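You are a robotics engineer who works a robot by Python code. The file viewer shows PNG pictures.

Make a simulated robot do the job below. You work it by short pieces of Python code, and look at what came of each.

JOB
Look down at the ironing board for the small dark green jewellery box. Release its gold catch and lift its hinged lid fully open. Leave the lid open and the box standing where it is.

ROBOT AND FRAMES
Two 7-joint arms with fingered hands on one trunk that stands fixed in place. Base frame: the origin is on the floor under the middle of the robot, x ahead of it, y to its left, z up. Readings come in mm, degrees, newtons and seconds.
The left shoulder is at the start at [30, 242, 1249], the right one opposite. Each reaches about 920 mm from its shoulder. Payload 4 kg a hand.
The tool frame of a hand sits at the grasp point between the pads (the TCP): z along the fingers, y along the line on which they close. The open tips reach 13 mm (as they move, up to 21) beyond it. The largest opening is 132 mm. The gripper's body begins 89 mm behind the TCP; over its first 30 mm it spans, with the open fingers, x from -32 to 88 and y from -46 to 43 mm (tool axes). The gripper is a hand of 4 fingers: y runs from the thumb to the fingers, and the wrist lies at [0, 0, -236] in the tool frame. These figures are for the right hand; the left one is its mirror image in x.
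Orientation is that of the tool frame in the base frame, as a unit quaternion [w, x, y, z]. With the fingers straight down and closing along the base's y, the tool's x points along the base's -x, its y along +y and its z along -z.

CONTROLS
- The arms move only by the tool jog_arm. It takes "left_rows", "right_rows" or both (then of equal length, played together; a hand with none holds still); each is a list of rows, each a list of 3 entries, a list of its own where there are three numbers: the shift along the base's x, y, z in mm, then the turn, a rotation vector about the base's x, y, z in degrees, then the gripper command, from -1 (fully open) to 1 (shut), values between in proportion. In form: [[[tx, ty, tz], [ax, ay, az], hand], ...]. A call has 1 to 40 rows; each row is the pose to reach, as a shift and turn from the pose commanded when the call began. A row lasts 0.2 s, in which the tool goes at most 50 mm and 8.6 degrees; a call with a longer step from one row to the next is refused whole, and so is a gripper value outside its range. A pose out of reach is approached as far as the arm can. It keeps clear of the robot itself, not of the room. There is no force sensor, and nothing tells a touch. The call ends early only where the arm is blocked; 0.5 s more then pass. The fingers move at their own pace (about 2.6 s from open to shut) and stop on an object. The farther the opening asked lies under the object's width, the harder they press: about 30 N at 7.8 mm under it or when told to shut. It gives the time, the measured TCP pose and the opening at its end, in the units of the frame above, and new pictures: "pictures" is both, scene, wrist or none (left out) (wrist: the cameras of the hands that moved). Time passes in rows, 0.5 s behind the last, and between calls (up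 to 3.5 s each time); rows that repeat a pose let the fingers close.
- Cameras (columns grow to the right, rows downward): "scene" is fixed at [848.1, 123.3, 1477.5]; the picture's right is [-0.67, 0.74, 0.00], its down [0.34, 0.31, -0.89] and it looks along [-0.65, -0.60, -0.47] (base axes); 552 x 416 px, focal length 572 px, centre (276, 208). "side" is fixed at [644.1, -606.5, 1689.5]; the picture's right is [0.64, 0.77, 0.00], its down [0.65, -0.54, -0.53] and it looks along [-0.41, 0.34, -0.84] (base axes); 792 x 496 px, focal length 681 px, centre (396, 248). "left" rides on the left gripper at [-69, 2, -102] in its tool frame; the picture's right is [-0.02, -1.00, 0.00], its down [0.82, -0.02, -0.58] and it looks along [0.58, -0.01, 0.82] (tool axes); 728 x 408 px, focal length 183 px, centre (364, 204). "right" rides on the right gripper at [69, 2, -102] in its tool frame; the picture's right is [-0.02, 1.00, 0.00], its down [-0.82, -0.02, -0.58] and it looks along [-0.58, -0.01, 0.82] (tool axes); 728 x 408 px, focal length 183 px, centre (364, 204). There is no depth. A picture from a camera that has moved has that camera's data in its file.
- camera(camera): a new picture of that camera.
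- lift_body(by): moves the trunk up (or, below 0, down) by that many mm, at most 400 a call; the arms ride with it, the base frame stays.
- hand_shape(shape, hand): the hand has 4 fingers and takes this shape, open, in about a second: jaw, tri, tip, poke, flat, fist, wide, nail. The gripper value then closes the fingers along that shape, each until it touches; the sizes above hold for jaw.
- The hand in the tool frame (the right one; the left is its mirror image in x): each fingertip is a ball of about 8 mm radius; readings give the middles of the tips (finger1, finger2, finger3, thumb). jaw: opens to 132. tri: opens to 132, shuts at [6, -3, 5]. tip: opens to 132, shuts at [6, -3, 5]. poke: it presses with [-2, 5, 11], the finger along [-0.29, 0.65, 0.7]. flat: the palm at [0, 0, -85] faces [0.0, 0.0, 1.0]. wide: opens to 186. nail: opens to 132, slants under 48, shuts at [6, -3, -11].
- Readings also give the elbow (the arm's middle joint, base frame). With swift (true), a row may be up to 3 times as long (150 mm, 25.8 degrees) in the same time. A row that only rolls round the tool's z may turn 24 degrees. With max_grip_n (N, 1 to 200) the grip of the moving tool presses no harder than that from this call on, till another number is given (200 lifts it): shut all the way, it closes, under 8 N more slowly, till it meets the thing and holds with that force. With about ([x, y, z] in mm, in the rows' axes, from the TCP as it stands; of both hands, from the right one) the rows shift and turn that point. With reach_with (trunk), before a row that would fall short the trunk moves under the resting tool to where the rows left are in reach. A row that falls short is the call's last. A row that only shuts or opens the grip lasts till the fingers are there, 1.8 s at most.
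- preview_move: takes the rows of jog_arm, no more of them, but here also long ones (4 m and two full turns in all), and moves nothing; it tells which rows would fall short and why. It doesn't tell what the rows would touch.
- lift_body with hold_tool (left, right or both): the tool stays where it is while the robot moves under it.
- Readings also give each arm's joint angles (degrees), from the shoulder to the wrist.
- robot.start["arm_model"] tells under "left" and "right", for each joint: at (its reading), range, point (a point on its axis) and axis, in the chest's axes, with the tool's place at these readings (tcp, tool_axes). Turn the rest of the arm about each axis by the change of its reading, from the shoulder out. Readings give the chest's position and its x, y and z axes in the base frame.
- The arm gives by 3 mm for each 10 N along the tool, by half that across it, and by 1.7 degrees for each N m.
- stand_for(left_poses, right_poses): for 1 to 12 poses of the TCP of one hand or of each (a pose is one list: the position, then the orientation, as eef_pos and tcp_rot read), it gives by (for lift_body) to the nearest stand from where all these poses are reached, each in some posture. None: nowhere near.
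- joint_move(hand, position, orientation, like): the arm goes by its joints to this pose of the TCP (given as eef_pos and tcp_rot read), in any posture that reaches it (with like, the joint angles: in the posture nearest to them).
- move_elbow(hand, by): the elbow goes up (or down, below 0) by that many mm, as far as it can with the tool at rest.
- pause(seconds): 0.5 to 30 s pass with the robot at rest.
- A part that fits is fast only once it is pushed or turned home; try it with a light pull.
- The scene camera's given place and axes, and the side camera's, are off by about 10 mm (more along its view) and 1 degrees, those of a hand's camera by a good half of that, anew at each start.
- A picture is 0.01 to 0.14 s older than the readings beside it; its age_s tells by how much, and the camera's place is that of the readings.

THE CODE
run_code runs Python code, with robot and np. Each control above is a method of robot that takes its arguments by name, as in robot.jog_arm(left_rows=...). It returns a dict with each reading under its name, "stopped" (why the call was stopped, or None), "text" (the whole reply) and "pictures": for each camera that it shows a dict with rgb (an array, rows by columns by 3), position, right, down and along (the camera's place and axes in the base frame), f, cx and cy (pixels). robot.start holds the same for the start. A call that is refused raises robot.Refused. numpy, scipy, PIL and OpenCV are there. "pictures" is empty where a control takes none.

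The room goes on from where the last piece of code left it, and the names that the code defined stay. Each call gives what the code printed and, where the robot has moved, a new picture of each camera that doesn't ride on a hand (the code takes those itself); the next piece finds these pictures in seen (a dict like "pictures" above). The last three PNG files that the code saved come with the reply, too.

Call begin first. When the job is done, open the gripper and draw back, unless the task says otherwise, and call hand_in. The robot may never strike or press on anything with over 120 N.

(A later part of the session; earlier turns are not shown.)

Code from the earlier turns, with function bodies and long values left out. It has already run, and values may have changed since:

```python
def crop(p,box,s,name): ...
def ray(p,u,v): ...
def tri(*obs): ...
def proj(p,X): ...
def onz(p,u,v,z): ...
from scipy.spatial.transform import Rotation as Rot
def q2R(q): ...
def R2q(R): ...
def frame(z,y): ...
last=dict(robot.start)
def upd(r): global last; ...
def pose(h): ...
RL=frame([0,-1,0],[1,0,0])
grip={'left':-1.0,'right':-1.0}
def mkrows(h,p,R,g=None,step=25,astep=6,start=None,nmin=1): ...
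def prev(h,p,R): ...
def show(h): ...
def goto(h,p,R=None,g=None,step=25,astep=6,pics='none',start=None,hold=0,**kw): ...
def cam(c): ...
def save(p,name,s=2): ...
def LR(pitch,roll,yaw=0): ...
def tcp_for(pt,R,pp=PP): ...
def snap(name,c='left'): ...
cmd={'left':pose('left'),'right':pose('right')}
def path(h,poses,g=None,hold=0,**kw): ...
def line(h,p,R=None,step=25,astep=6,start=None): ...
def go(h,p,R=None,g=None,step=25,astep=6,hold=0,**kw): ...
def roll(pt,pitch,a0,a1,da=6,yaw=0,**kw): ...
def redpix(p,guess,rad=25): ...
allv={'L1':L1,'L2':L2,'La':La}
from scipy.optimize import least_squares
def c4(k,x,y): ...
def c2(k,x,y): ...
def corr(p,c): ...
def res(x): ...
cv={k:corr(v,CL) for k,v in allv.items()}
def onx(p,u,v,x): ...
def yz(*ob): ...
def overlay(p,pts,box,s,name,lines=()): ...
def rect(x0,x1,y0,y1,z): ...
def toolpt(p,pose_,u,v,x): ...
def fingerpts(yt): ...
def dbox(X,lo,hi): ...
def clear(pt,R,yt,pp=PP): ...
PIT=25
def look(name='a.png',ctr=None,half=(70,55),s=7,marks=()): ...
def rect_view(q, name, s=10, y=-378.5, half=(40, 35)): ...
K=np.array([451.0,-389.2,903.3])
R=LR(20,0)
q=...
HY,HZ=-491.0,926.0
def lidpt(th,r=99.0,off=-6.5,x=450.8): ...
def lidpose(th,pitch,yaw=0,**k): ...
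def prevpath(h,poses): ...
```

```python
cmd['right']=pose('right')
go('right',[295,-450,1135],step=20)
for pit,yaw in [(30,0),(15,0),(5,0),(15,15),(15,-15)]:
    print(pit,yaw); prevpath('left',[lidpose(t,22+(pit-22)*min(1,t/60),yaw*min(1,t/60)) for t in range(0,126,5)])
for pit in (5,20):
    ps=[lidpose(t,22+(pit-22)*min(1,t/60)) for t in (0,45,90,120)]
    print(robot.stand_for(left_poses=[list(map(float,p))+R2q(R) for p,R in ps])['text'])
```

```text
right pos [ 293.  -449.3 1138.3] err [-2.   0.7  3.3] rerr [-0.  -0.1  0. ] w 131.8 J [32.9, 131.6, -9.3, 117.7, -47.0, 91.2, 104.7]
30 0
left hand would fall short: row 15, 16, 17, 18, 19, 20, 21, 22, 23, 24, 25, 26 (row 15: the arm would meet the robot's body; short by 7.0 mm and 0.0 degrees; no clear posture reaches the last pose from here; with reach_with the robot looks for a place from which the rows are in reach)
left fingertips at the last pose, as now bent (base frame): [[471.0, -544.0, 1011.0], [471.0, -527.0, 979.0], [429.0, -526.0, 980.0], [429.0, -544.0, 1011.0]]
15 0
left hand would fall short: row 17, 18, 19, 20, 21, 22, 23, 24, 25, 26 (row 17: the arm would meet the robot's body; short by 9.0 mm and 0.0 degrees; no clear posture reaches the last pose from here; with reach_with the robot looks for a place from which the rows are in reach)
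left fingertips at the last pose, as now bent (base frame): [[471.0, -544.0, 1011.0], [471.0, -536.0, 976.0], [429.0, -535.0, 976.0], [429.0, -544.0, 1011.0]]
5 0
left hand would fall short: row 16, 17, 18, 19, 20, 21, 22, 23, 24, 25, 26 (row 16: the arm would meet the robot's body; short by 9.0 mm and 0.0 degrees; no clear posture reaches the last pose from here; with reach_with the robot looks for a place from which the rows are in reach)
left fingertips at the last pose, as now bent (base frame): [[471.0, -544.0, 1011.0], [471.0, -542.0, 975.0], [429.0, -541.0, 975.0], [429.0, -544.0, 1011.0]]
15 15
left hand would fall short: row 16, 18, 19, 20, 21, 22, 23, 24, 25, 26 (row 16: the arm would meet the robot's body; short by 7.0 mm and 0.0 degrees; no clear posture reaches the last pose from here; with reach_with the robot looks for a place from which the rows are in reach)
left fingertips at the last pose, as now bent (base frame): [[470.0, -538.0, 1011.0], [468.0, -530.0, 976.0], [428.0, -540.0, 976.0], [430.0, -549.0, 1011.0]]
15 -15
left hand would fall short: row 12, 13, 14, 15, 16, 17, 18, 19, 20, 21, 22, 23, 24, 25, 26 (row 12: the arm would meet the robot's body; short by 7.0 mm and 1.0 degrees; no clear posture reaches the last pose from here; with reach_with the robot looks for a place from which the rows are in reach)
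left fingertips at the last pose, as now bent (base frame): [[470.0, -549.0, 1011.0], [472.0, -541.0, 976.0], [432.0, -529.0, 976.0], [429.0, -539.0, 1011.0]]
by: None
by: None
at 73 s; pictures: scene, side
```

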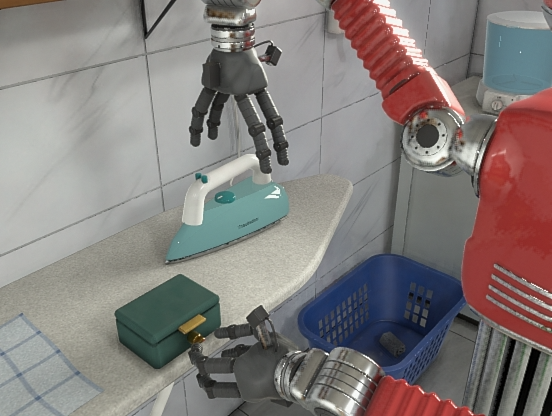

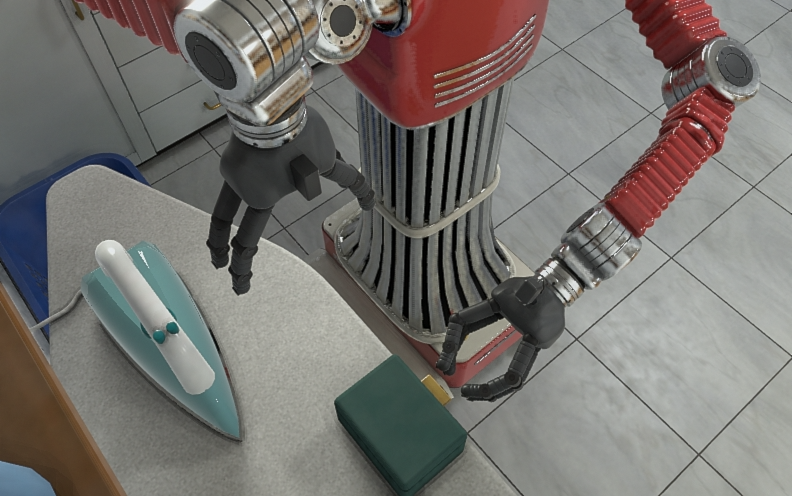

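```python
R=LR(20,0)
go('left',[470,-200,930],R,step=30)
go('left',[480,60,1000],Rot.from_rotvec([0,0,25],degrees=True)*R,step=35)
RR0=frame([0,-1,0],[-1,0,0]); PPR=np.array([18,0,4.5])
def RRt(pitch,yaw=0): return Rot.from_rotvec([0,0,yaw],degrees=True)*Rot.from_rotvec([pitch,0,0],degrees=True)*RR0
def rpose(th,pitch,yaw=0,**k):
    R=RRt(pitch,yaw); return (tcp_for(lidpt(th,**k),R,PPR),R)
print(RRt(25).as_matrix().round(2))
for yaw in (0,15):
    ps=[rpose(t,p,yaw) for t,p in ((0,22),(45,30),(90,30),(120,30))]
    print(yaw,robot.stand_for(right_poses=[list(map(float,p))+R2q(R) for p,R in ps])['text'])
show('right')
Rs=RRt(25); 
prevpath('right',line('right',[450,-330,1060],Rs)+[(tcp_for([450,-350,915],Rs,PPR),Rs)]+[rpose(t,min(30,22+t)) for t in range(0,126,10)])
```

```text
left pos [ 468.1 -200.1  931.3] err [-1.9 -0.1  1.3] rerr [-0.1 -0.4  0.1] w 25.9 J [73.1, 19.8, -80.7, 99.4, -84.0, 27.5, -119.3]
left pos [478.3  58.5 999.7] err [-1.7 -1.5 -0.3] rerr [ 0.2 -0.1 -0.1] w 25.9 J [74.7, 63.2, -73.7, 130.9, -101.4, 24.0, -87.8]
[[ 0.   -1.    0.  ]
 [-0.42  0.   -0.91]
 [ 0.91  0.   -0.42]]
0 by: 0.0
15 by: 0.0
right pos [ 293.  -449.3 1138.4] z [-0.002  0.    -1.   ] y [ 0.002  1.    -0.   ] w 131.8 J [32.9, 131.7, -9.3, 117.6, -47.0, 91.3, 104.6] elbow [-28.5, -509.9, 1347.9]
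right hand would fall short: row 15, 16, 17, 18, 19, 20, 21 (row 15: joint 2, 6 at its end (1 is at the shoulder); short by 13.0 mm and 6.0 degrees; another posture of the arm reaches the last pose; with reach_with the robot looks for a place from which the rows are in reach)
right fingertips at the last pose, as now bent (base frame): [[375.0, -535.0, 1017.0], [375.0, -517.0, 986.0], [523.0, -517.0, 986.0], [523.0, -535.0, 1017.0]]
at 76 s; pictures: scene, side
```

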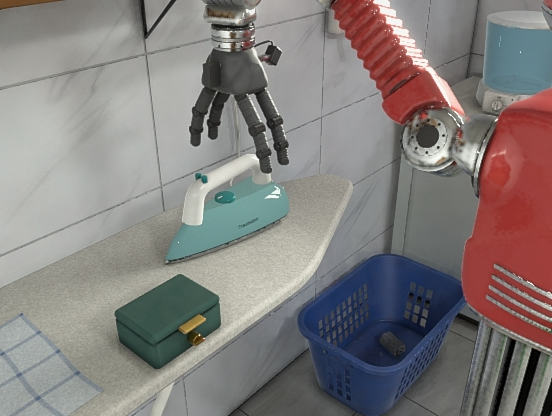

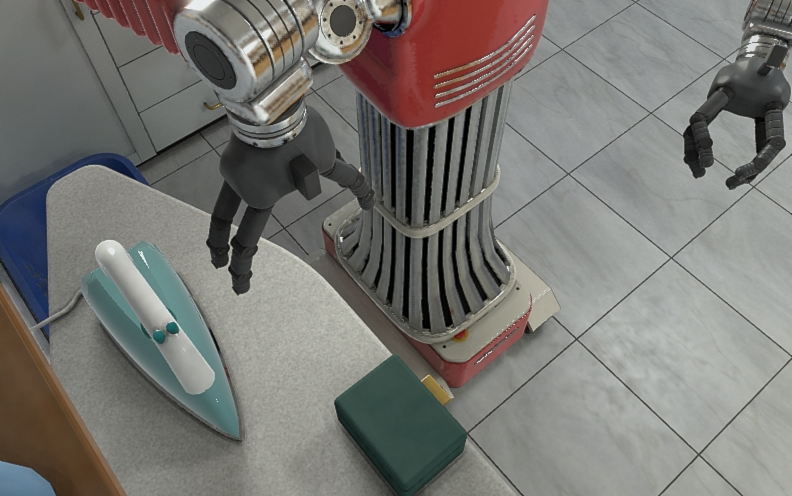

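```python
AM=robot.start['arm_model']
def fk(h,qd,cpos,cax):
    m=AM[h]; T=np.eye(4); pts=[]
    for i in range(7):
        Rm=Rot.from_rotvec(np.array(m['axis'][i])*np.radians(qd[i]-m['at'][i])).as_matrix(); p=np.array(m['point'][i])
        pts.append(T[:3,:3]@p+T[:3,3])
        Ti=np.eye(4);Ti[:3,:3]=Rm;Ti[:3,3]=p-Rm@p;T=T@Ti
    C=np.array(cax).T
    pos=C@(T[:3,:3]@m['tcp']+T[:3,3])+cpos; Rm=C@T[:3,:3]@np.array(m['tool_axes']).T
    return pos,Rot.from_matrix(Rm),[C@p+cpos for p in pts]
p,R,pts=fk('right',last['right_joint angles'],np.array(last['chest position']),last['chest axes']); print(p,pose('right')[0],pts[3])
rng=np.array(AM['right']['range'])
def ik(p,R,q0,cpos,cax):
    mid=rng.mean(1);hw=(rng[:,1]-rng[:,0])/2
    def f(q):
        a,B,_=fk('right',q,cpos,cax)
        return np.concatenate([a-p,(B*R.inv()).as_rotvec(degrees=True)*3,1.0*((q-mid)/hw)**3])
    s=least_squares(f,q0,bounds=(rng[:,0],rng[:,1]),max_nfev=150); return s.x,np.linalg.norm(s.fun[:6]),fk('right',s.x,cpos,cax)[2][3]
for z in (1128,1250,1350):
    cpos=np.array([11,0,z]); cax=np.eye(3); q0=np.array(last['right_joint angles'])
    for p,R in [(np.array([450,-330,1060]),Rs),(tcp_for([450,-350,915],Rs,PPR),Rs)]+[rpose(t,min(30,22+t)) for t in (0,60,120)]:
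        q0,e,el=ik(p,R,q0,cpos,cax); print(z,q0.round(),round(e,1),el.round())
```

```text
[ 289.91908281 -449.84089701 1139.81561387] [ 293.  -449.3 1138.4] [ -31.32825891 -509.56634263 1347.33662642]
1128 [-50. 147.  52. 117. -91. 115.  63.] 34.1 [ 279. -415. 1314.]
1128 [ -66.  147.   46.  117. -101.  107.   74.] 42.3 [ 321. -416. 1236.]
1128 [ -66.  147.   41.  115. -104.  109.   73.] 28.7 [ 320. -418. 1234.]
1128 [-51. 146.  35. 114. -97. 106.  63.] 0.0 [ 280. -424. 1303.]
1128 [ -42.  138.   22.  113. -106.   98.   53.] 0.0 [ 232. -472. 1309.]
1250 [ -66.  147.   52.  116. -100.  114.   73.] 34.3 [ 321. -415. 1360.]
1250 [ -66.  147.   33.  118. -107.   83.   79.] 89.1 [ 320. -421. 1352.]
1250 [ -66.  147.   29.  116. -109.   85.   78.] 79.2 [ 319. -422. 1351.]
1250 [ -66.  147.   34.  111. -105.   99.   72.] 7.0 [ 320. -420. 1353.]
1250 [ -61.  140.   23.  109. -112.   92.   65.] 0.0 [ 286. -461. 1364.]
1350 [ -66.  147.   40.  118. -104.   95.   77.] 68.3 [ 320. -418. 1455.]
1350 [ -66.  147.   22.  117. -113.   62.   82.] 137.1 [ 318. -425. 1449.]
1350 [ -66.  147.   19.  116. -114.   64.   81.] 129.0 [ 318. -427. 1448.]
1350 [ -66.  147.   24.  113. -109.   78.   77.] 52.0 [ 318. -425. 1449.]
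1350 [ -66.  147.   13.  106. -112.   74.   74.] 25.6 [ 316. -429. 1446.]
at 76 s; pictures: none, as the robot has not moved
```

```python
import time
# faster FK
def rodr(a,t):
    K_=np.array([[0,-a[2],a[1]],[a[2],0,-a[0]],[-a[1],a[0],0]]); return np.eye(3)+np.sin(t)*K_+(1-np.cos(t))*K_@K_
m=AM['right']; AX=np.array(m['axis']); AX/=np.linalg.norm(AX,axis=1)[:,None]; PT=np.array(m['point']); AT=np.array(m['at']); TC=np.array(m['tcp']); TA=np.array(m['tool_axes']).T
def fkj(q,cpos,C):
    Rm=C.copy(); t=np.array(cpos,float); ps=[];ax=[]
    for i in range(7):
        ps.append(Rm@PT[i]+t); ax.append(Rm@AX[i]); Ri=rodr(AX[i],np.radians(q[i]-AT[i])); t=t+Rm@(PT[i]-Ri@PT[i]); Rm=Rm@Ri
    return Rm@TC+t,Rm@TA,np.array(ps),np.array(ax)
mid=rng.mean(1);hw=(rng[:,1]-rng[:,0])/2
def ik2(p,R,q,cpos,C,it=60):
    q=np.array(q,float); Rm=R.as_matrix()
    for k in range(it):
        a,B,ps,ax=fkj(q,cpos,C)
        e=np.concatenate([p-a,200*Rot.from_matrix(Rm@B.T).as_rotvec()])
        J=np.vstack([np.cross(ax,a-ps).T,200*ax.T])*np.pi/180
        Ji=J.T@np.linalg.inv(J@J.T+0.05*np.eye(6))
        dq=Ji@e+((np.eye(7)-Ji@J)@(-8*((q-mid)/hw)**5) if k<it-8 else 0)
        dq*=min(1,15/np.abs(dq).max()); q=np.clip(q+dq,rng[:,0],rng[:,1])
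    return q,np.linalg.norm(e),ps[3]
rs=np.random.default_rng(0); t0=time.time()
for z,cpos,C in [(1128,np.array(last['chest position']),np.array(last['chest axes']).T),(1250,np.array(robot.start['chest position']),np.array(robot.start['chest axes']).T),(1380,np.array([0,0,1380.]),np.eye(3))]:
  for yaw in (0,25):
    found=[]
    for k in range(25):
        Rq=RRt(22,yaw); q,e,el=ik2(tcp_for([450,-350,915],Rq,PPR),Rq,rs.uniform(rng[:,0],rng[:,1]),cpos,C)
        if e<1 and not any(np.abs(q-f).max()<25 for f in found):
            found.append(q); qq=q; mg=[]; es=[]
            for t in range(0,126,15):
                qq,e,el2=ik2(*rpose(t,min(30,22+t),yaw),qq,cpos,C,20); es.append(e); mg.append((hw-np.abs(qq-mid)).min())
            print(z,yaw,q.round(),el.round(),'->',qq.round(),el2.round(),'err',round(max(es),1),'margin',round(min(mg)))
print(time.time()-t0)
```

```text
1128 0 [  23.  -16.   -8.  109.  -90. -105.  145.] [ 174. -140.  812.] -> [ 44. -10.  20. 116. -76. -94. 116.] [ 283. -193.  867.] err 0.0 margin 6
1128 0 [ 116.   19. -140.  109.   86. -111.  -98.] [ 374. -337. 1222.] -> [ 132.   58. -136.  116.   62. -115. -133.] [ 227. -529. 1230.] err 3.8 margin 0
1128 0 [ 23. -17.  -7. 109.  90. 104. -35.] [ 173. -135.  814.] -> [ 44. -10.  21. 116. 103.  94. -65.] [ 283. -189.  869.] err 0.0 margin 6
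1128 25 [ 119.   22. -144.  129. -115.  109.   80.] [ 364. -357. 1236.] -> [ 115.   78. -111.  133. -144.  112.   20.] [ 143. -583. 1148.] err 2.7 margin 0
1128 25 [ 10. -10. -14. 129. -73. -92. 133.] [ 100. -174.  783.] -> [ 37.  -7.  23. 133. -50. -94.  94.] [ 249. -212.  838.] err 0.0 margin 8
1128 25 [ 10.  -9. -14. 129. 107.  94. -47.] [ 101. -181.  782.] -> [ 37.  -9.  24. 133. 130.  92. -87.] [ 252. -202.  841.] err 0.0 margin 8
1250 0 [  14.  -15.   -5.   94.  -84. -100.  166.] [ 131. -150.  922.] -> [ 26.  -9.  20. 109. -70. -90. 134.] [ 202. -200.  942.] err 0.0 margin 8
1250 0 [  94.   16. -141.   94. -103.  107.   82.] [ 377. -319. 1239.] -> [ 106.   55. -130.  109. -127.  110.   55.] [ 250. -520. 1282.] err 0.0 margin 4
1250 0 [ 14. -15.  -5.  94.  96. 100. -14.] [ 131. -150.  922.] -> [ 26.  -8.  20. 109. 110.  90. -46.] [ 202. -201.  942.] err 0.0 margin 9
1250 25 [  94.   21. -143.  113. -127.  109.   81.] [ 368. -353. 1239.] -> [  94.   72. -117.  126. -155.  104.   34.] [ 164. -572. 1241.] err 0.0 margin 3
1250 25 [  92.   24. -139.  113.   49. -112. -102.] [ 361. -369. 1224.] -> [  92.   73. -114.  126.   25. -104. -147.] [ 162. -572. 1236.] err 0.0 margin 3
1250 25 [ -1.  -6. -13. 113. 109.  85. -25.] [  44. -202.  897.] -> [ 14.  -4.  20. 126. 136.  83. -64.] [ 132. -229.  910.] err 0.0 margin 15
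1250 25 [ -1.  -8. -11. 113. -72. -83. 154.] [  41. -188.  899.] -> [ 14.  -3.  20. 126. -43. -83. 117.] [ 130. -234.  909.] err 0.0 margin 14
1380 0 [ 14. -12.  -3.  69. 101.  94.   8.] [ 132. -165. 1054.] -> [ 16.  -6.  18.  94. 114.  83. -25.] [ 147. -217. 1051.] err 0.0 margin 12
1380 0 [  66.   16. -124.   69.   54. -109. -108.] [ 329. -314. 1223.] -> [  78.   50. -118.   94.   43. -104. -123.] [ 259. -495. 1317.] err 0.0 margin 7
1380 0 [  69.   14. -130.   69. -120.  106.   74.] [ 337. -302. 1237.] -> [  83.   48. -125.   94. -133.  101.   60.] [ 270. -489. 1333.] err 0.0 margin 10
1380 25 [  73.   17. -142.   90. -136.  103.   78.] [ 341. -326. 1259.] -> [  78.   61. -123.  110. -160.   95.   48.] [ 204. -540. 1326.] err 0.0 margin 4
1380 25 [   9.   18.  -41.   90.  -47. -100. -170.] [  93. -333. 1047.] -> [  63.   64. -103.  110.   14.  -97. -140.] [ 177. -548. 1293.] err 0.0 margin 2
1380 25 [  0.   4. -21.  90. 116.  86.  -0.] [  48. -257. 1028.] -> [  1.   1.  15. 110. 136.  70. -41.] [  55. -254. 1029.] err 0.0 margin 20
1380 25 [  60.   27. -119.   90.   23. -112. -117.] [ 294. -380. 1205.] -> [  67.   64. -109.  110.   15.  -97. -137.] [ 184. -546. 1302.] err 0.0 margin 5
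5.51191782951355
at 76 s; pictures: none, as the robot has not moved
```

```python
q=cv['p25r0']; po=allv['p25r0']['pose']
print('gap47',[toolpt(q,po,u/2,v/2,x) for u,v,x in [(646,328,-18),(578,326,-28),(482,391,-29)]])
q=cv['L2']; po=(np.array(allv['L2']['position'])-RL.apply([-69,2,-102]),RL)
print('open',[toolpt(q,po,u/2,v/2,x) for u,v,x in [(515,328,-18),(478,332,-28),(442,398,-29)]])
RD=frame([0,0,-1],[0,1,0])
GH=0.1; YT=8+132*(1-GH)/2/2
HP=np.array([0,YT,5.0]); print(HP)
def RH(a): return Rot.from_rotvec([-a,0,0],degrees=True)*RD
def hpose(pt,a): return (tcp_for(pt,RH(a),HP),RH(a))
grip['right']=-1.0
for a in (35,42):
    prevpath('right',line('right',*hpose([450.5,-350,1010],a))+[hpose([450.5,-360,916],a)]+[hpose(lidpt(t),a) for t in range(0,126,10)])
    print(hpose([450.5,-360,916],a)[0],hpose(lidpt(120),a)[0])
```

```text
gap47 [array([-18. ,  32.2,   7.6]), array([-28. ,  44.5, -15.1]), array([-29. ,  50.7, -48.1])]
open [array([-18. ,  72. ,   3.7]), array([-28. ,  65.9, -21.4]), array([-29. ,  55. , -51.4])]
[ 0.  37.7  5. ]
every row is in reach
right fingertips at the last pose, as now bent (base frame): [[431.0, -504.0, 996.0], [467.0, -504.0, 996.0], [467.0, -626.0, 1081.0], [431.0, -626.0, 1081.0]]
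[ 450.5        -388.01414989  941.71959187] [ 450.8        -562.88498476 1040.70610685]
every row is in reach
right fingertips at the last pose, as now bent (base frame): [[431.0, -507.0, 993.0], [467.0, -507.0, 993.0], [467.0, -617.0, 1092.0], [431.0, -617.0, 1092.0]]
[ 450.5        -384.67090689  944.94194799] [ 450.8        -559.54174176 1043.92846296]
at 76 s; pictures: scene, side
```

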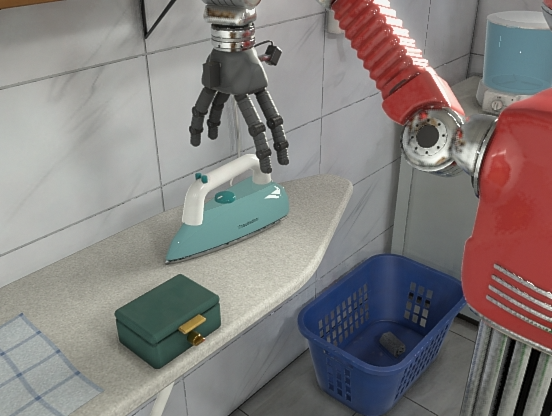

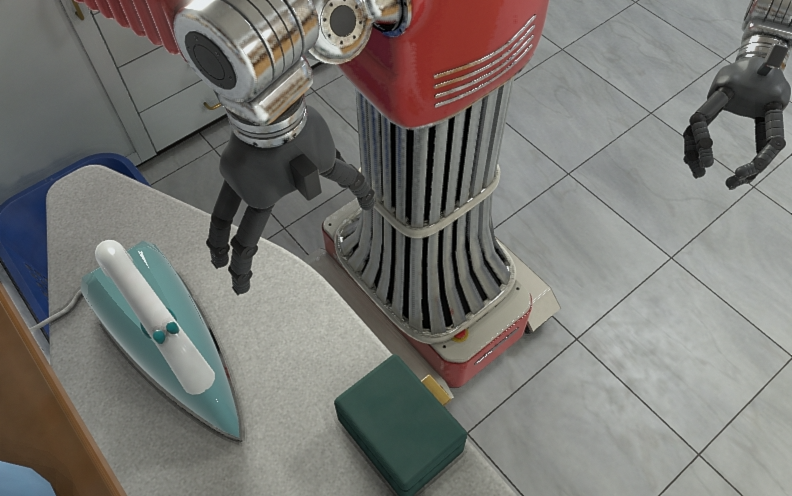

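```python
A=45; GH=0.28; HP=np.array([0,31.8,5.0])
prevpath('right',line('right',*hpose([450.5,-350,1010],A))+[hpose([450.5,-355,916],A)]+[hpose(lidpt(t),A) for t in range(0,126,10)])
go('right',*hpose([450.5,-350,1010],A),g=GH,step=20,astep=4,hold=1,max_grip_n=30)
Ra=cam('right'); Ra['pose']=pose('right')
print(last['right_fingertips'],last['right_elbow'])
save(Ra,'a.png')
```

```text
every row is in reach
right fingertips at the last pose, as now bent (base frame): [[431.0, -504.0, 987.0], [467.0, -504.0, 987.0], [467.0, -609.0, 1092.0], [431.0, -609.0, 1092.0]]
right pos [ 447.8 -367.7 1038.9] err [-2.7  1.3  2.9] rerr [ 0.2 -0.1  0.3] w 48.0 J [-33.2, 144.8, 40.0, 116.8, -82.0, 100.6, 148.9]
[[17.3, 32.3, 5.2], [-18.2, 31.6, 5.6], [-18.1, -31.8, 5.4], [18.2, -32.0, 5.0]] [256.2, -429.0, 1343.9]
at 79 s; pictures: scene, side, a.png
```

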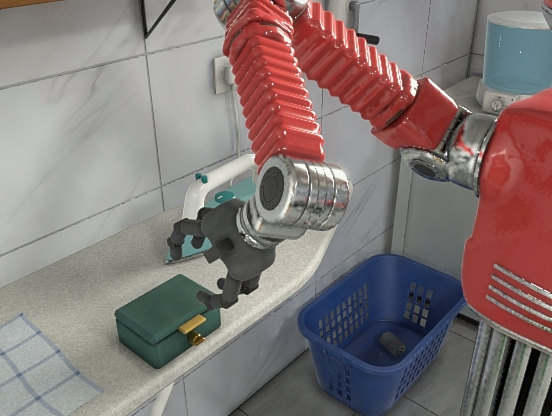

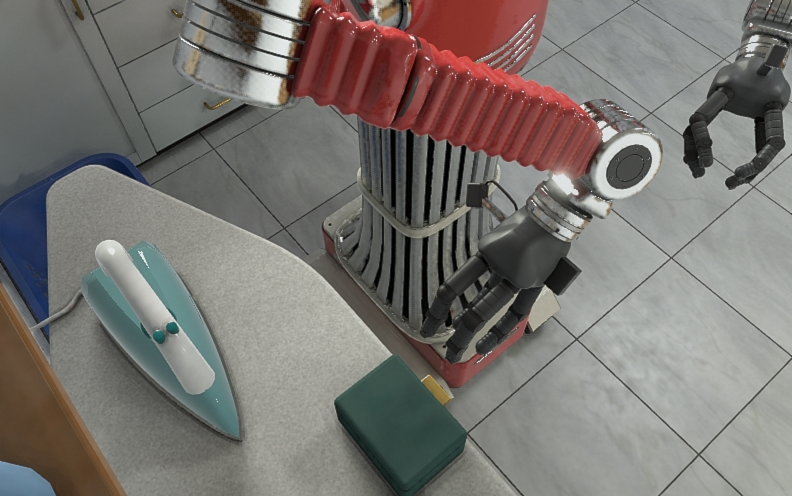

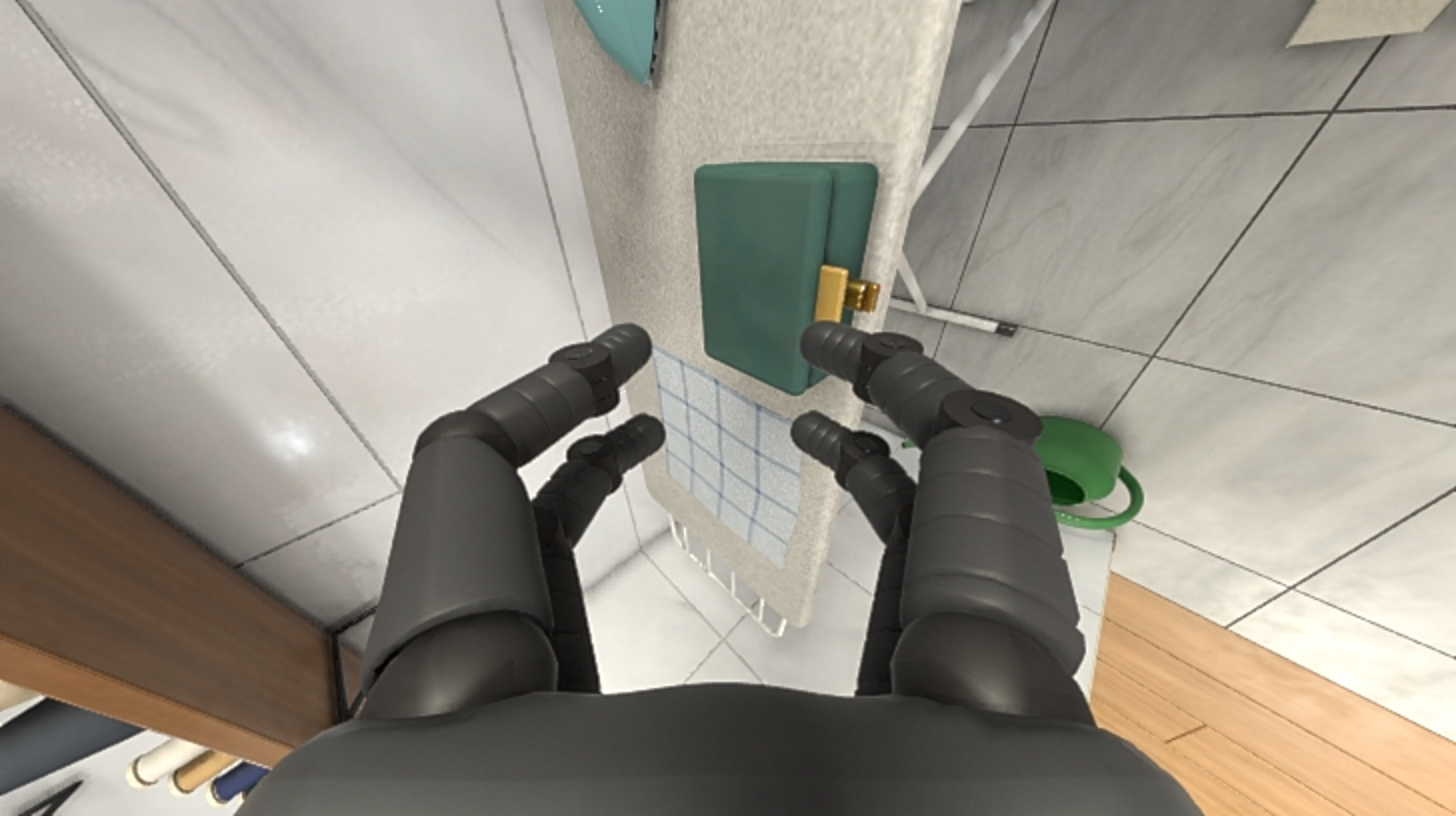

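```python
cmd['right']=(cmd['right'][0]+np.array([-2.3,1.0,3.0]),cmd['right'][1])
go('right',*hpose([450.5,-360,916],A),step=15,hold=2)
Rb=cam('right'); Rb['pose']=pose('right')
print(last['right_fingertips'],last['right_elbow'])
TAB=[[469.7,-387.8,928.5],[431.4,-387.6,928.9],[469.4,-401.9,928.9],[431.5,-402,929.2]]
def tips(h):
    p,R=pose(h); return [p+R.apply(t) for t in last[h+'_fingertips']]
print(np.round(tips('right'),1))
overlay(Rb,TAB+tips('right')+[[444,-378.5,903.5]],(290,110,460,240),7,'a.png')
overlay(Ra,TAB+[[444,-378.5,903.5]],(390,115,460,185),12,'b.png')
```

```text
right pos [ 452.1 -379.7  939.9] err [ 1.6 -0.7 -2.1] rerr [ 0.1 -0.   0.3] w 48.0 J [-45.9, 143.3, 38.4, 118.2, -91.8, 95.8, 157.1]
[[17.3, 32.3, 5.2], [-18.2, 31.6, 5.6], [-18.1, -31.8, 5.4], [18.2, -32.0, 5.0]] [295.8, -439.4, 1289.8]
[[ 434.7 -360.6  913.4]
 [ 470.2 -361.2  913.6]
 [ 470.3 -405.9  958.5]
 [ 434.  -406.   959. ]]
at 81 s; pictures: scene, side, a.png, b.png
```

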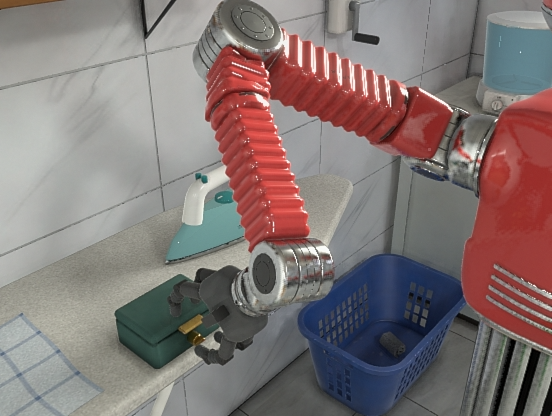

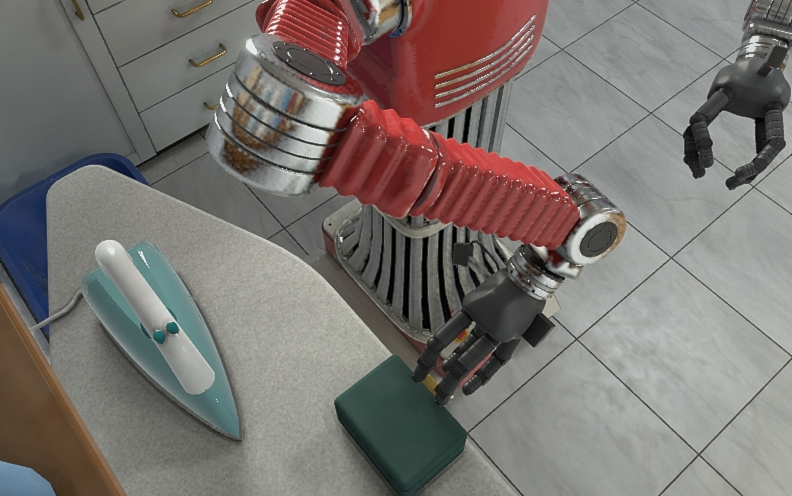

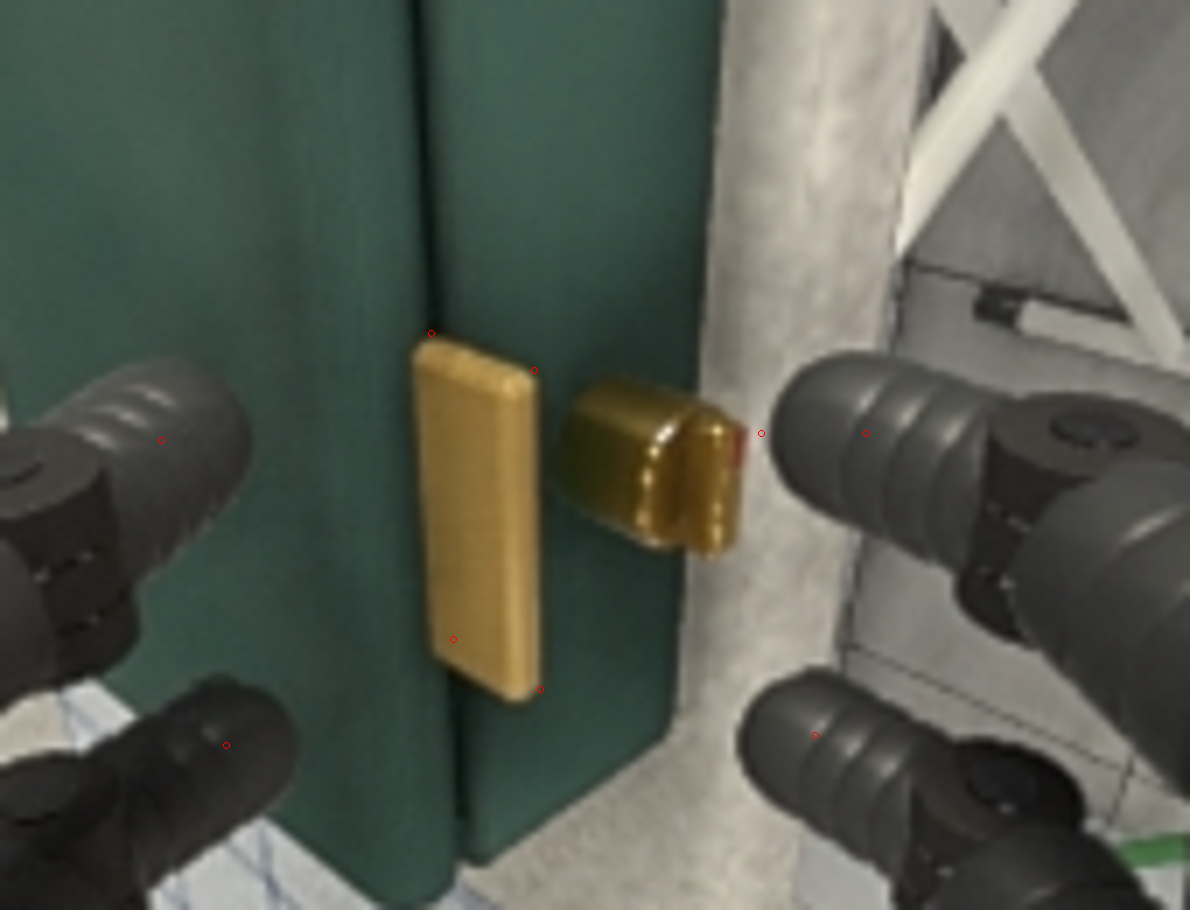

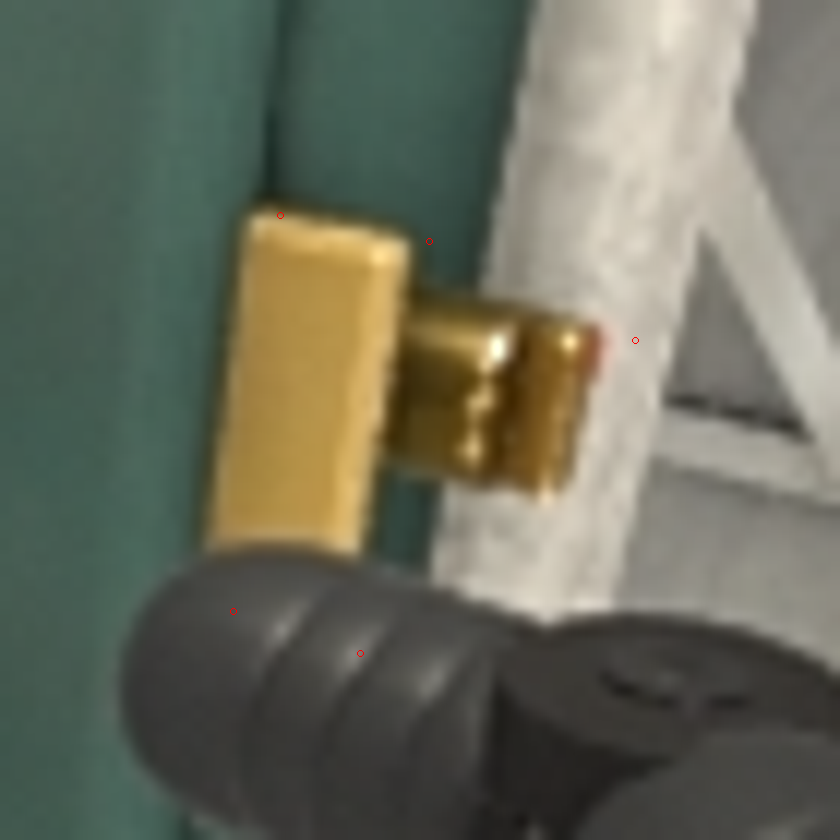

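```python
cmd['right']=(cmd['right'][0]+np.array([1.2,-0.5,-1.5]),cmd['right'][1])
go('right',*hpose([451,-392,915.5],A),step=6,hold=3)
def rlook(name='a.png',marks=(),box=(270,90,490,250),s=5):
    p=cam('right'); p['pose']=pose('right'); overlay(p,list(marks),box,s,name); return p
print(np.round(tips('right'),1))
Rc=rlook(marks=TAB+tips('right'),box=(290,110,460,240),s=7)
crop(cam('scene'),(100,250,260,390),7,'b.png')
```

```text
right pos [ 451.1 -410.7  941.7] err [0.1 0.3 0.2] rerr [0.2 0.1 0.2] w 48.0 J [-44.6, 138.7, 36.3, 118.3, -95.5, 95.8, 153.6]
[[ 433.7 -391.5  915.3]
 [ 469.2 -392.2  915.4]
 [ 469.3 -437.   960.3]
 [ 433.  -437.   960.7]]
at 83 s; pictures: scene, side, a.png, b.png
```

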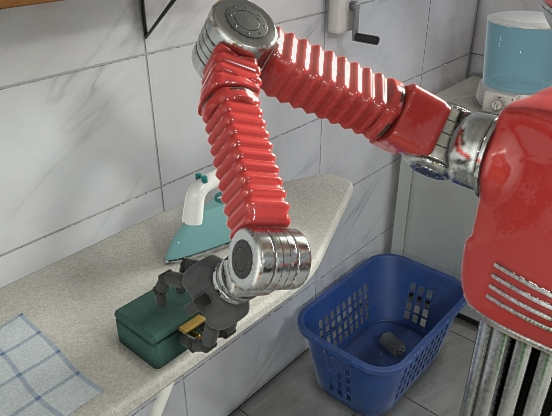

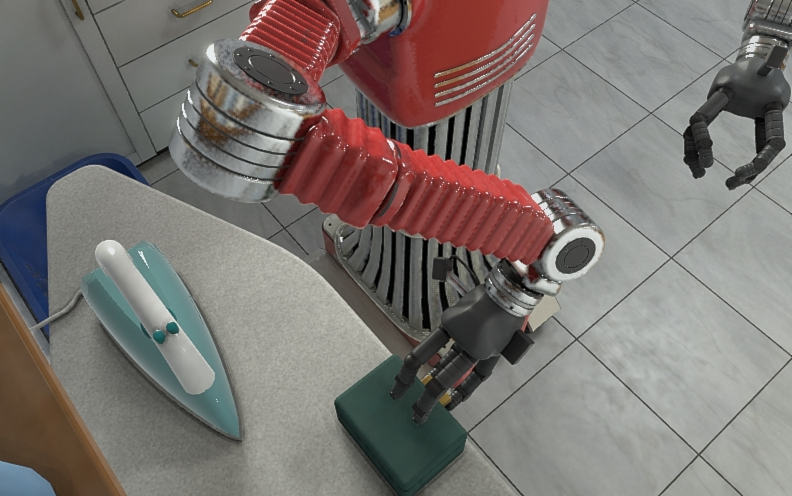

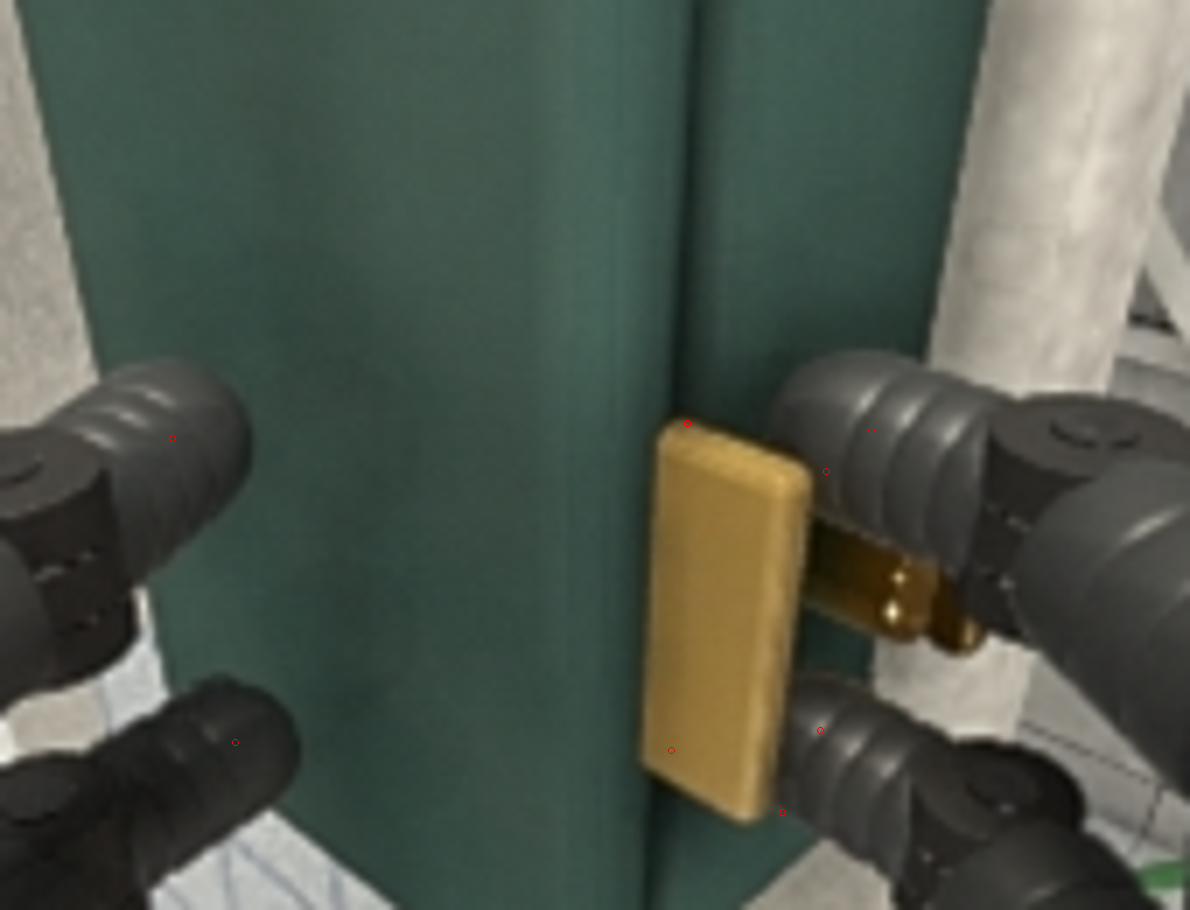

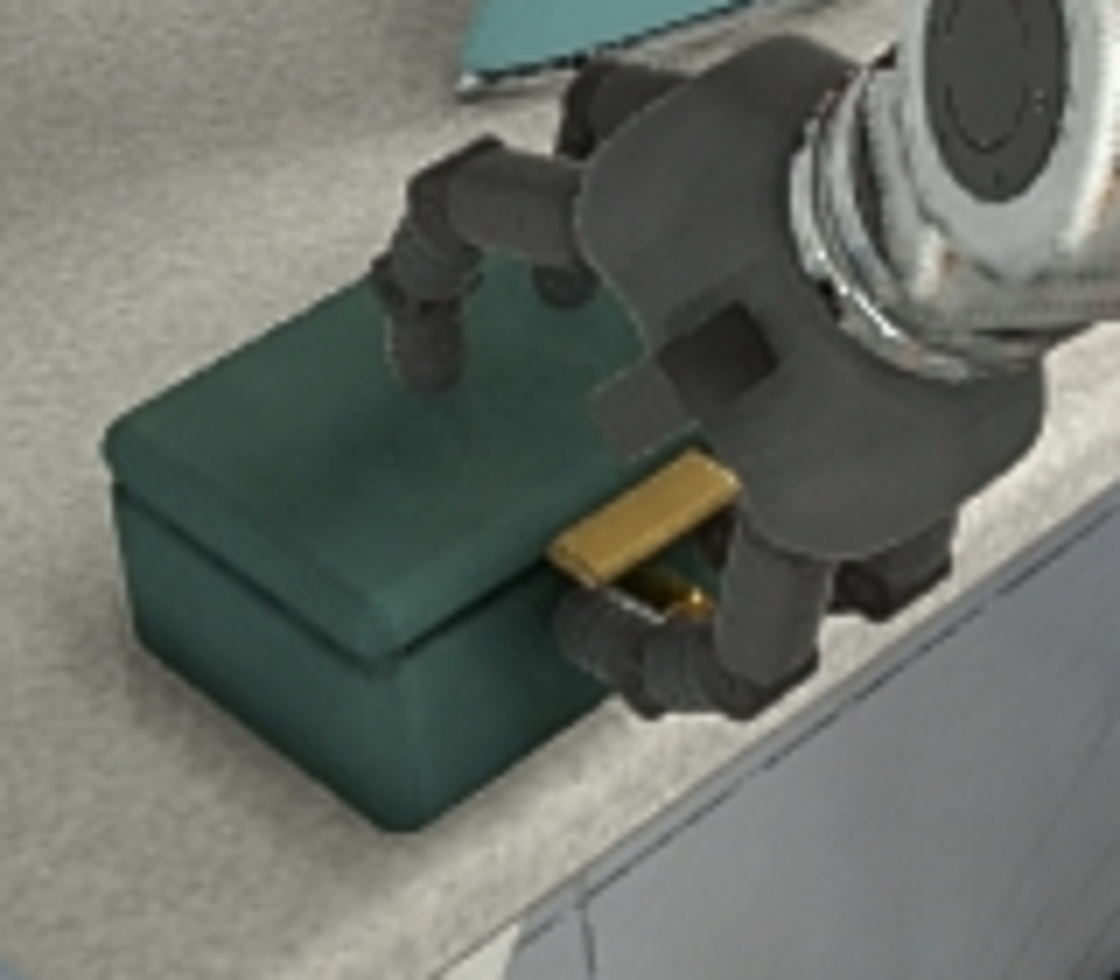

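```python
path('right',[hpose([451,-393,z],A) for z in (916,918,920,922,924,926,928)],hold=2)
print(np.round(tips('right'),1),last['right_fingertips'])
Rc=rlook(box=(270,20,490,240),s=5)
crop(cam('scene'),(100,250,260,390),7,'b.png')
```

```text
right pos [ 451.2 -413.2  954.5] err [ 0.2 -1.2  0.5] rerr [0.2 0.1 0.2] w 46.9 J [-42.8, 138.3, 36.3, 118.5, -94.6, 96.6, 152.3]
[[ 433.2 -395.3  927.6]
 [ 469.1 -395.9  927.4]
 [ 469.4 -439.5  973.1]
 [ 433.1 -439.5  973.5]] [[17.9, 31.7, 6.4], [-18.0, 31.3, 7.1], [-18.1, -31.8, 5.4], [18.2, -32.0, 5.0]]
at 85 s; pictures: scene, side, a.png, b.png
```

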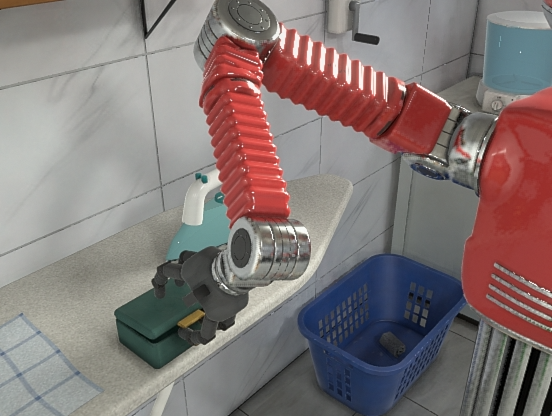

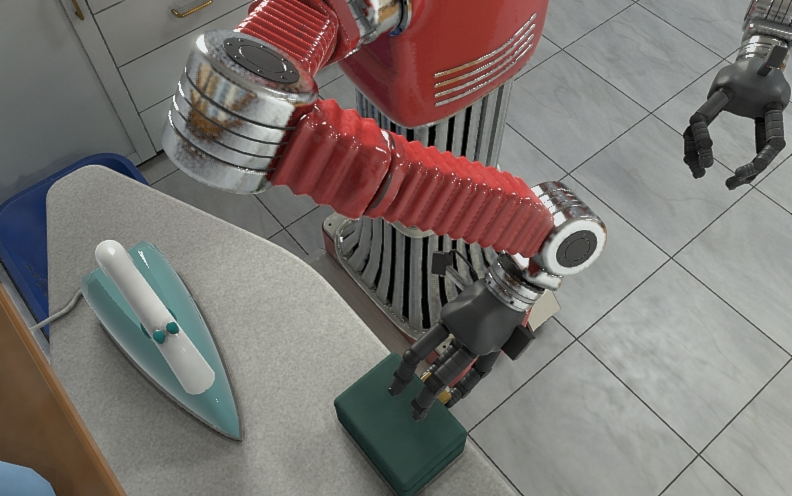

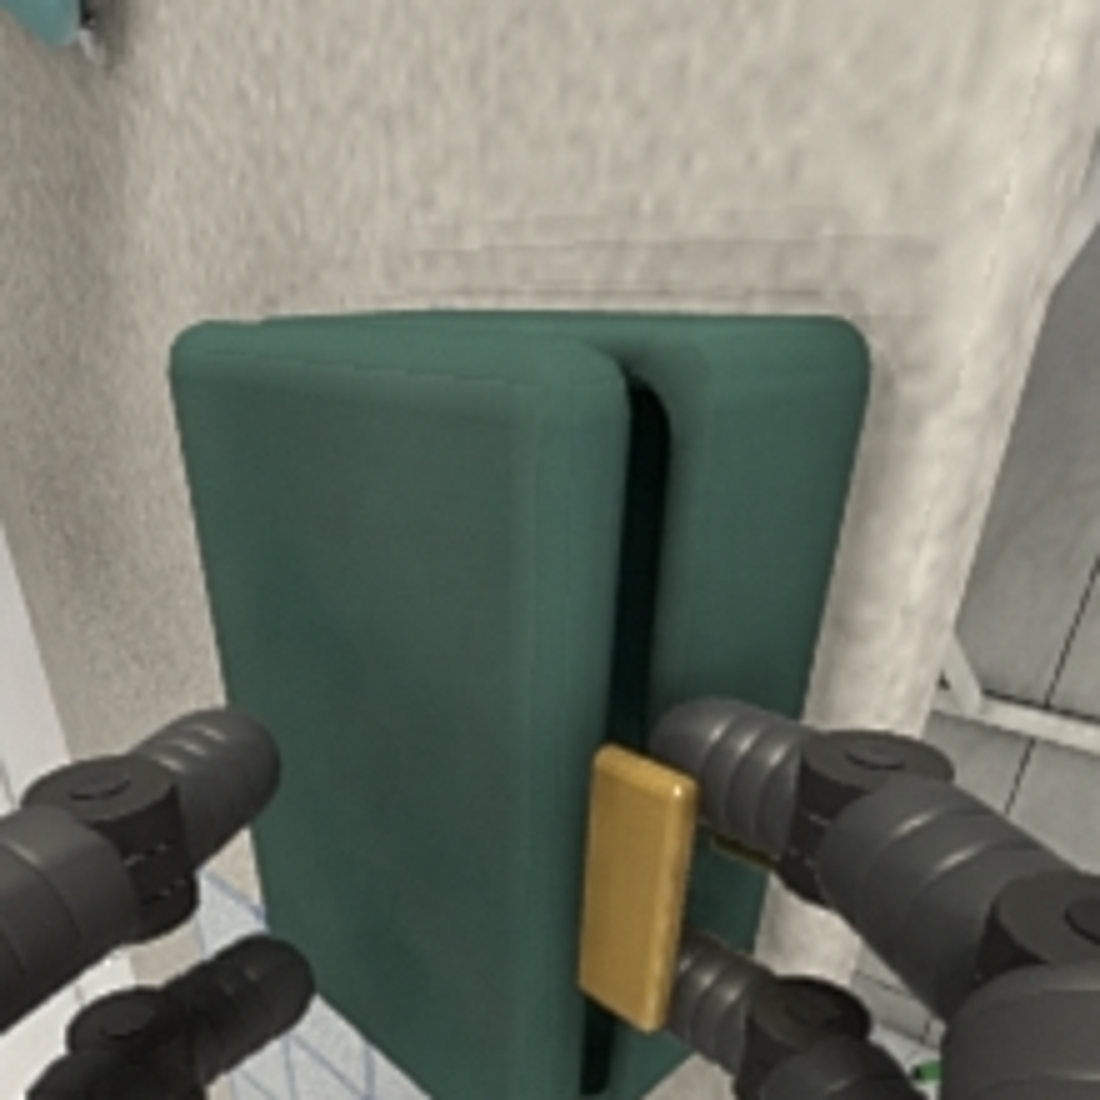

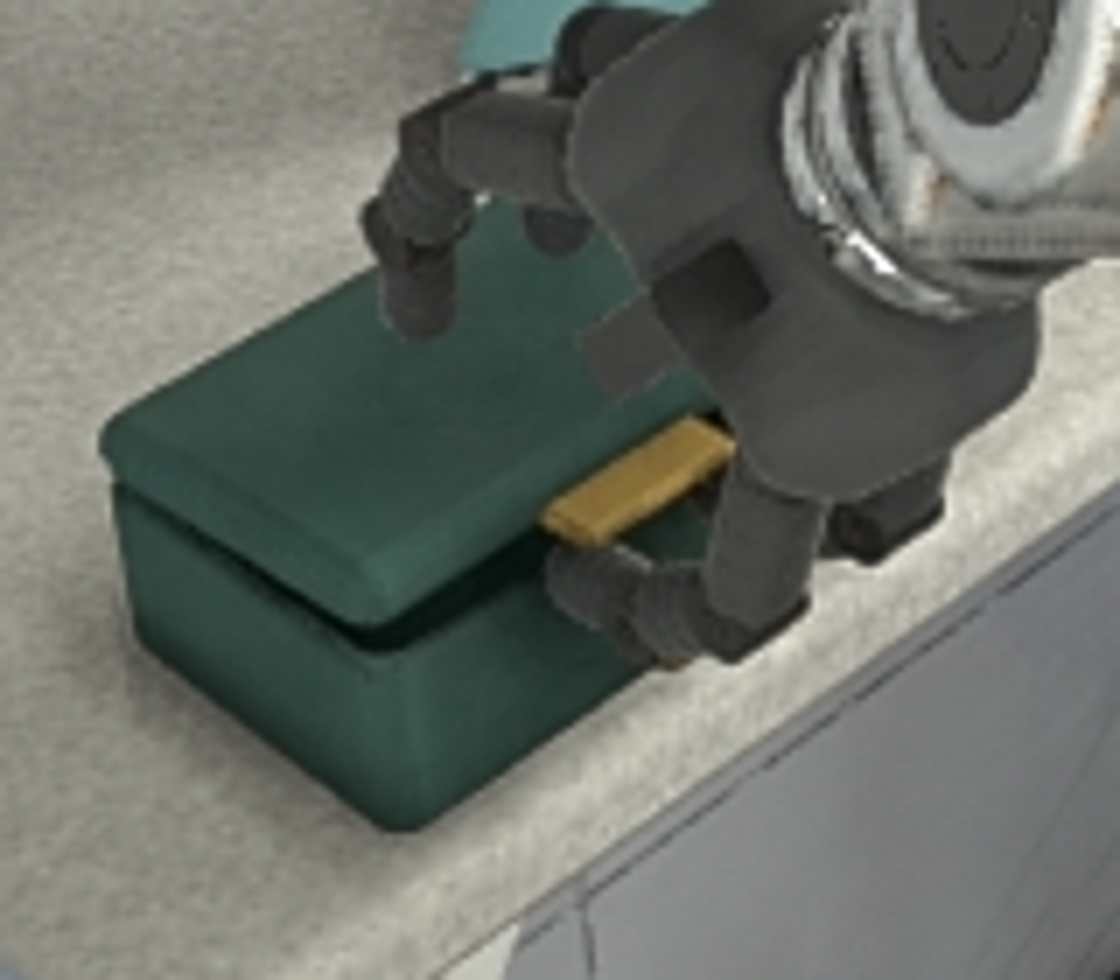

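```python
def arc(t0,t1,r0,r1,dt=2.0,a0=A,a1=A,hold=2):
    n=int(np.ceil(abs(t1-t0)/dt))
    return path('right',[hpose(lidpt(t0+(t1-t0)*i/n,r=r0+(r1-r0)*i/n,off=-7,x=451),a0+(a1-a0)*i/n) for i in range(1,n+1)],hold=hold)
print(lidpt(5,97.7,-7))
arc(5.3,35,97.7,96)
print(np.round(tips('right'),1),last['right_fingertips'])
Rd=rlook(box=(250,20,530,260),s=4)
crop(cam('scene'),(90,220,270,390),6,'b.png')
```

```text
[ 450.8        -393.0616878   927.54175318]
right pos [ 449.5 -427.4 1001.3] err [-1.5 -0.1 -0.1] rerr [0.2 0.1 0.2] w 47.6 J [-36.0, 135.9, 36.0, 118.0, -92.5, 99.5, 146.1]
[[ 432.  -407.5  975.4]
 [ 467.6 -407.9  975. ]
 [ 467.7 -453.7 1019.9]
 [ 431.4 -453.7 1020.3]] [[17.4, 32.4, 4.3], [-18.2, 32.3, 5.0], [-18.1, -31.8, 5.4], [18.2, -32.0, 5.0]]
at 89 s; pictures: scene, side, a.png, b.png
```

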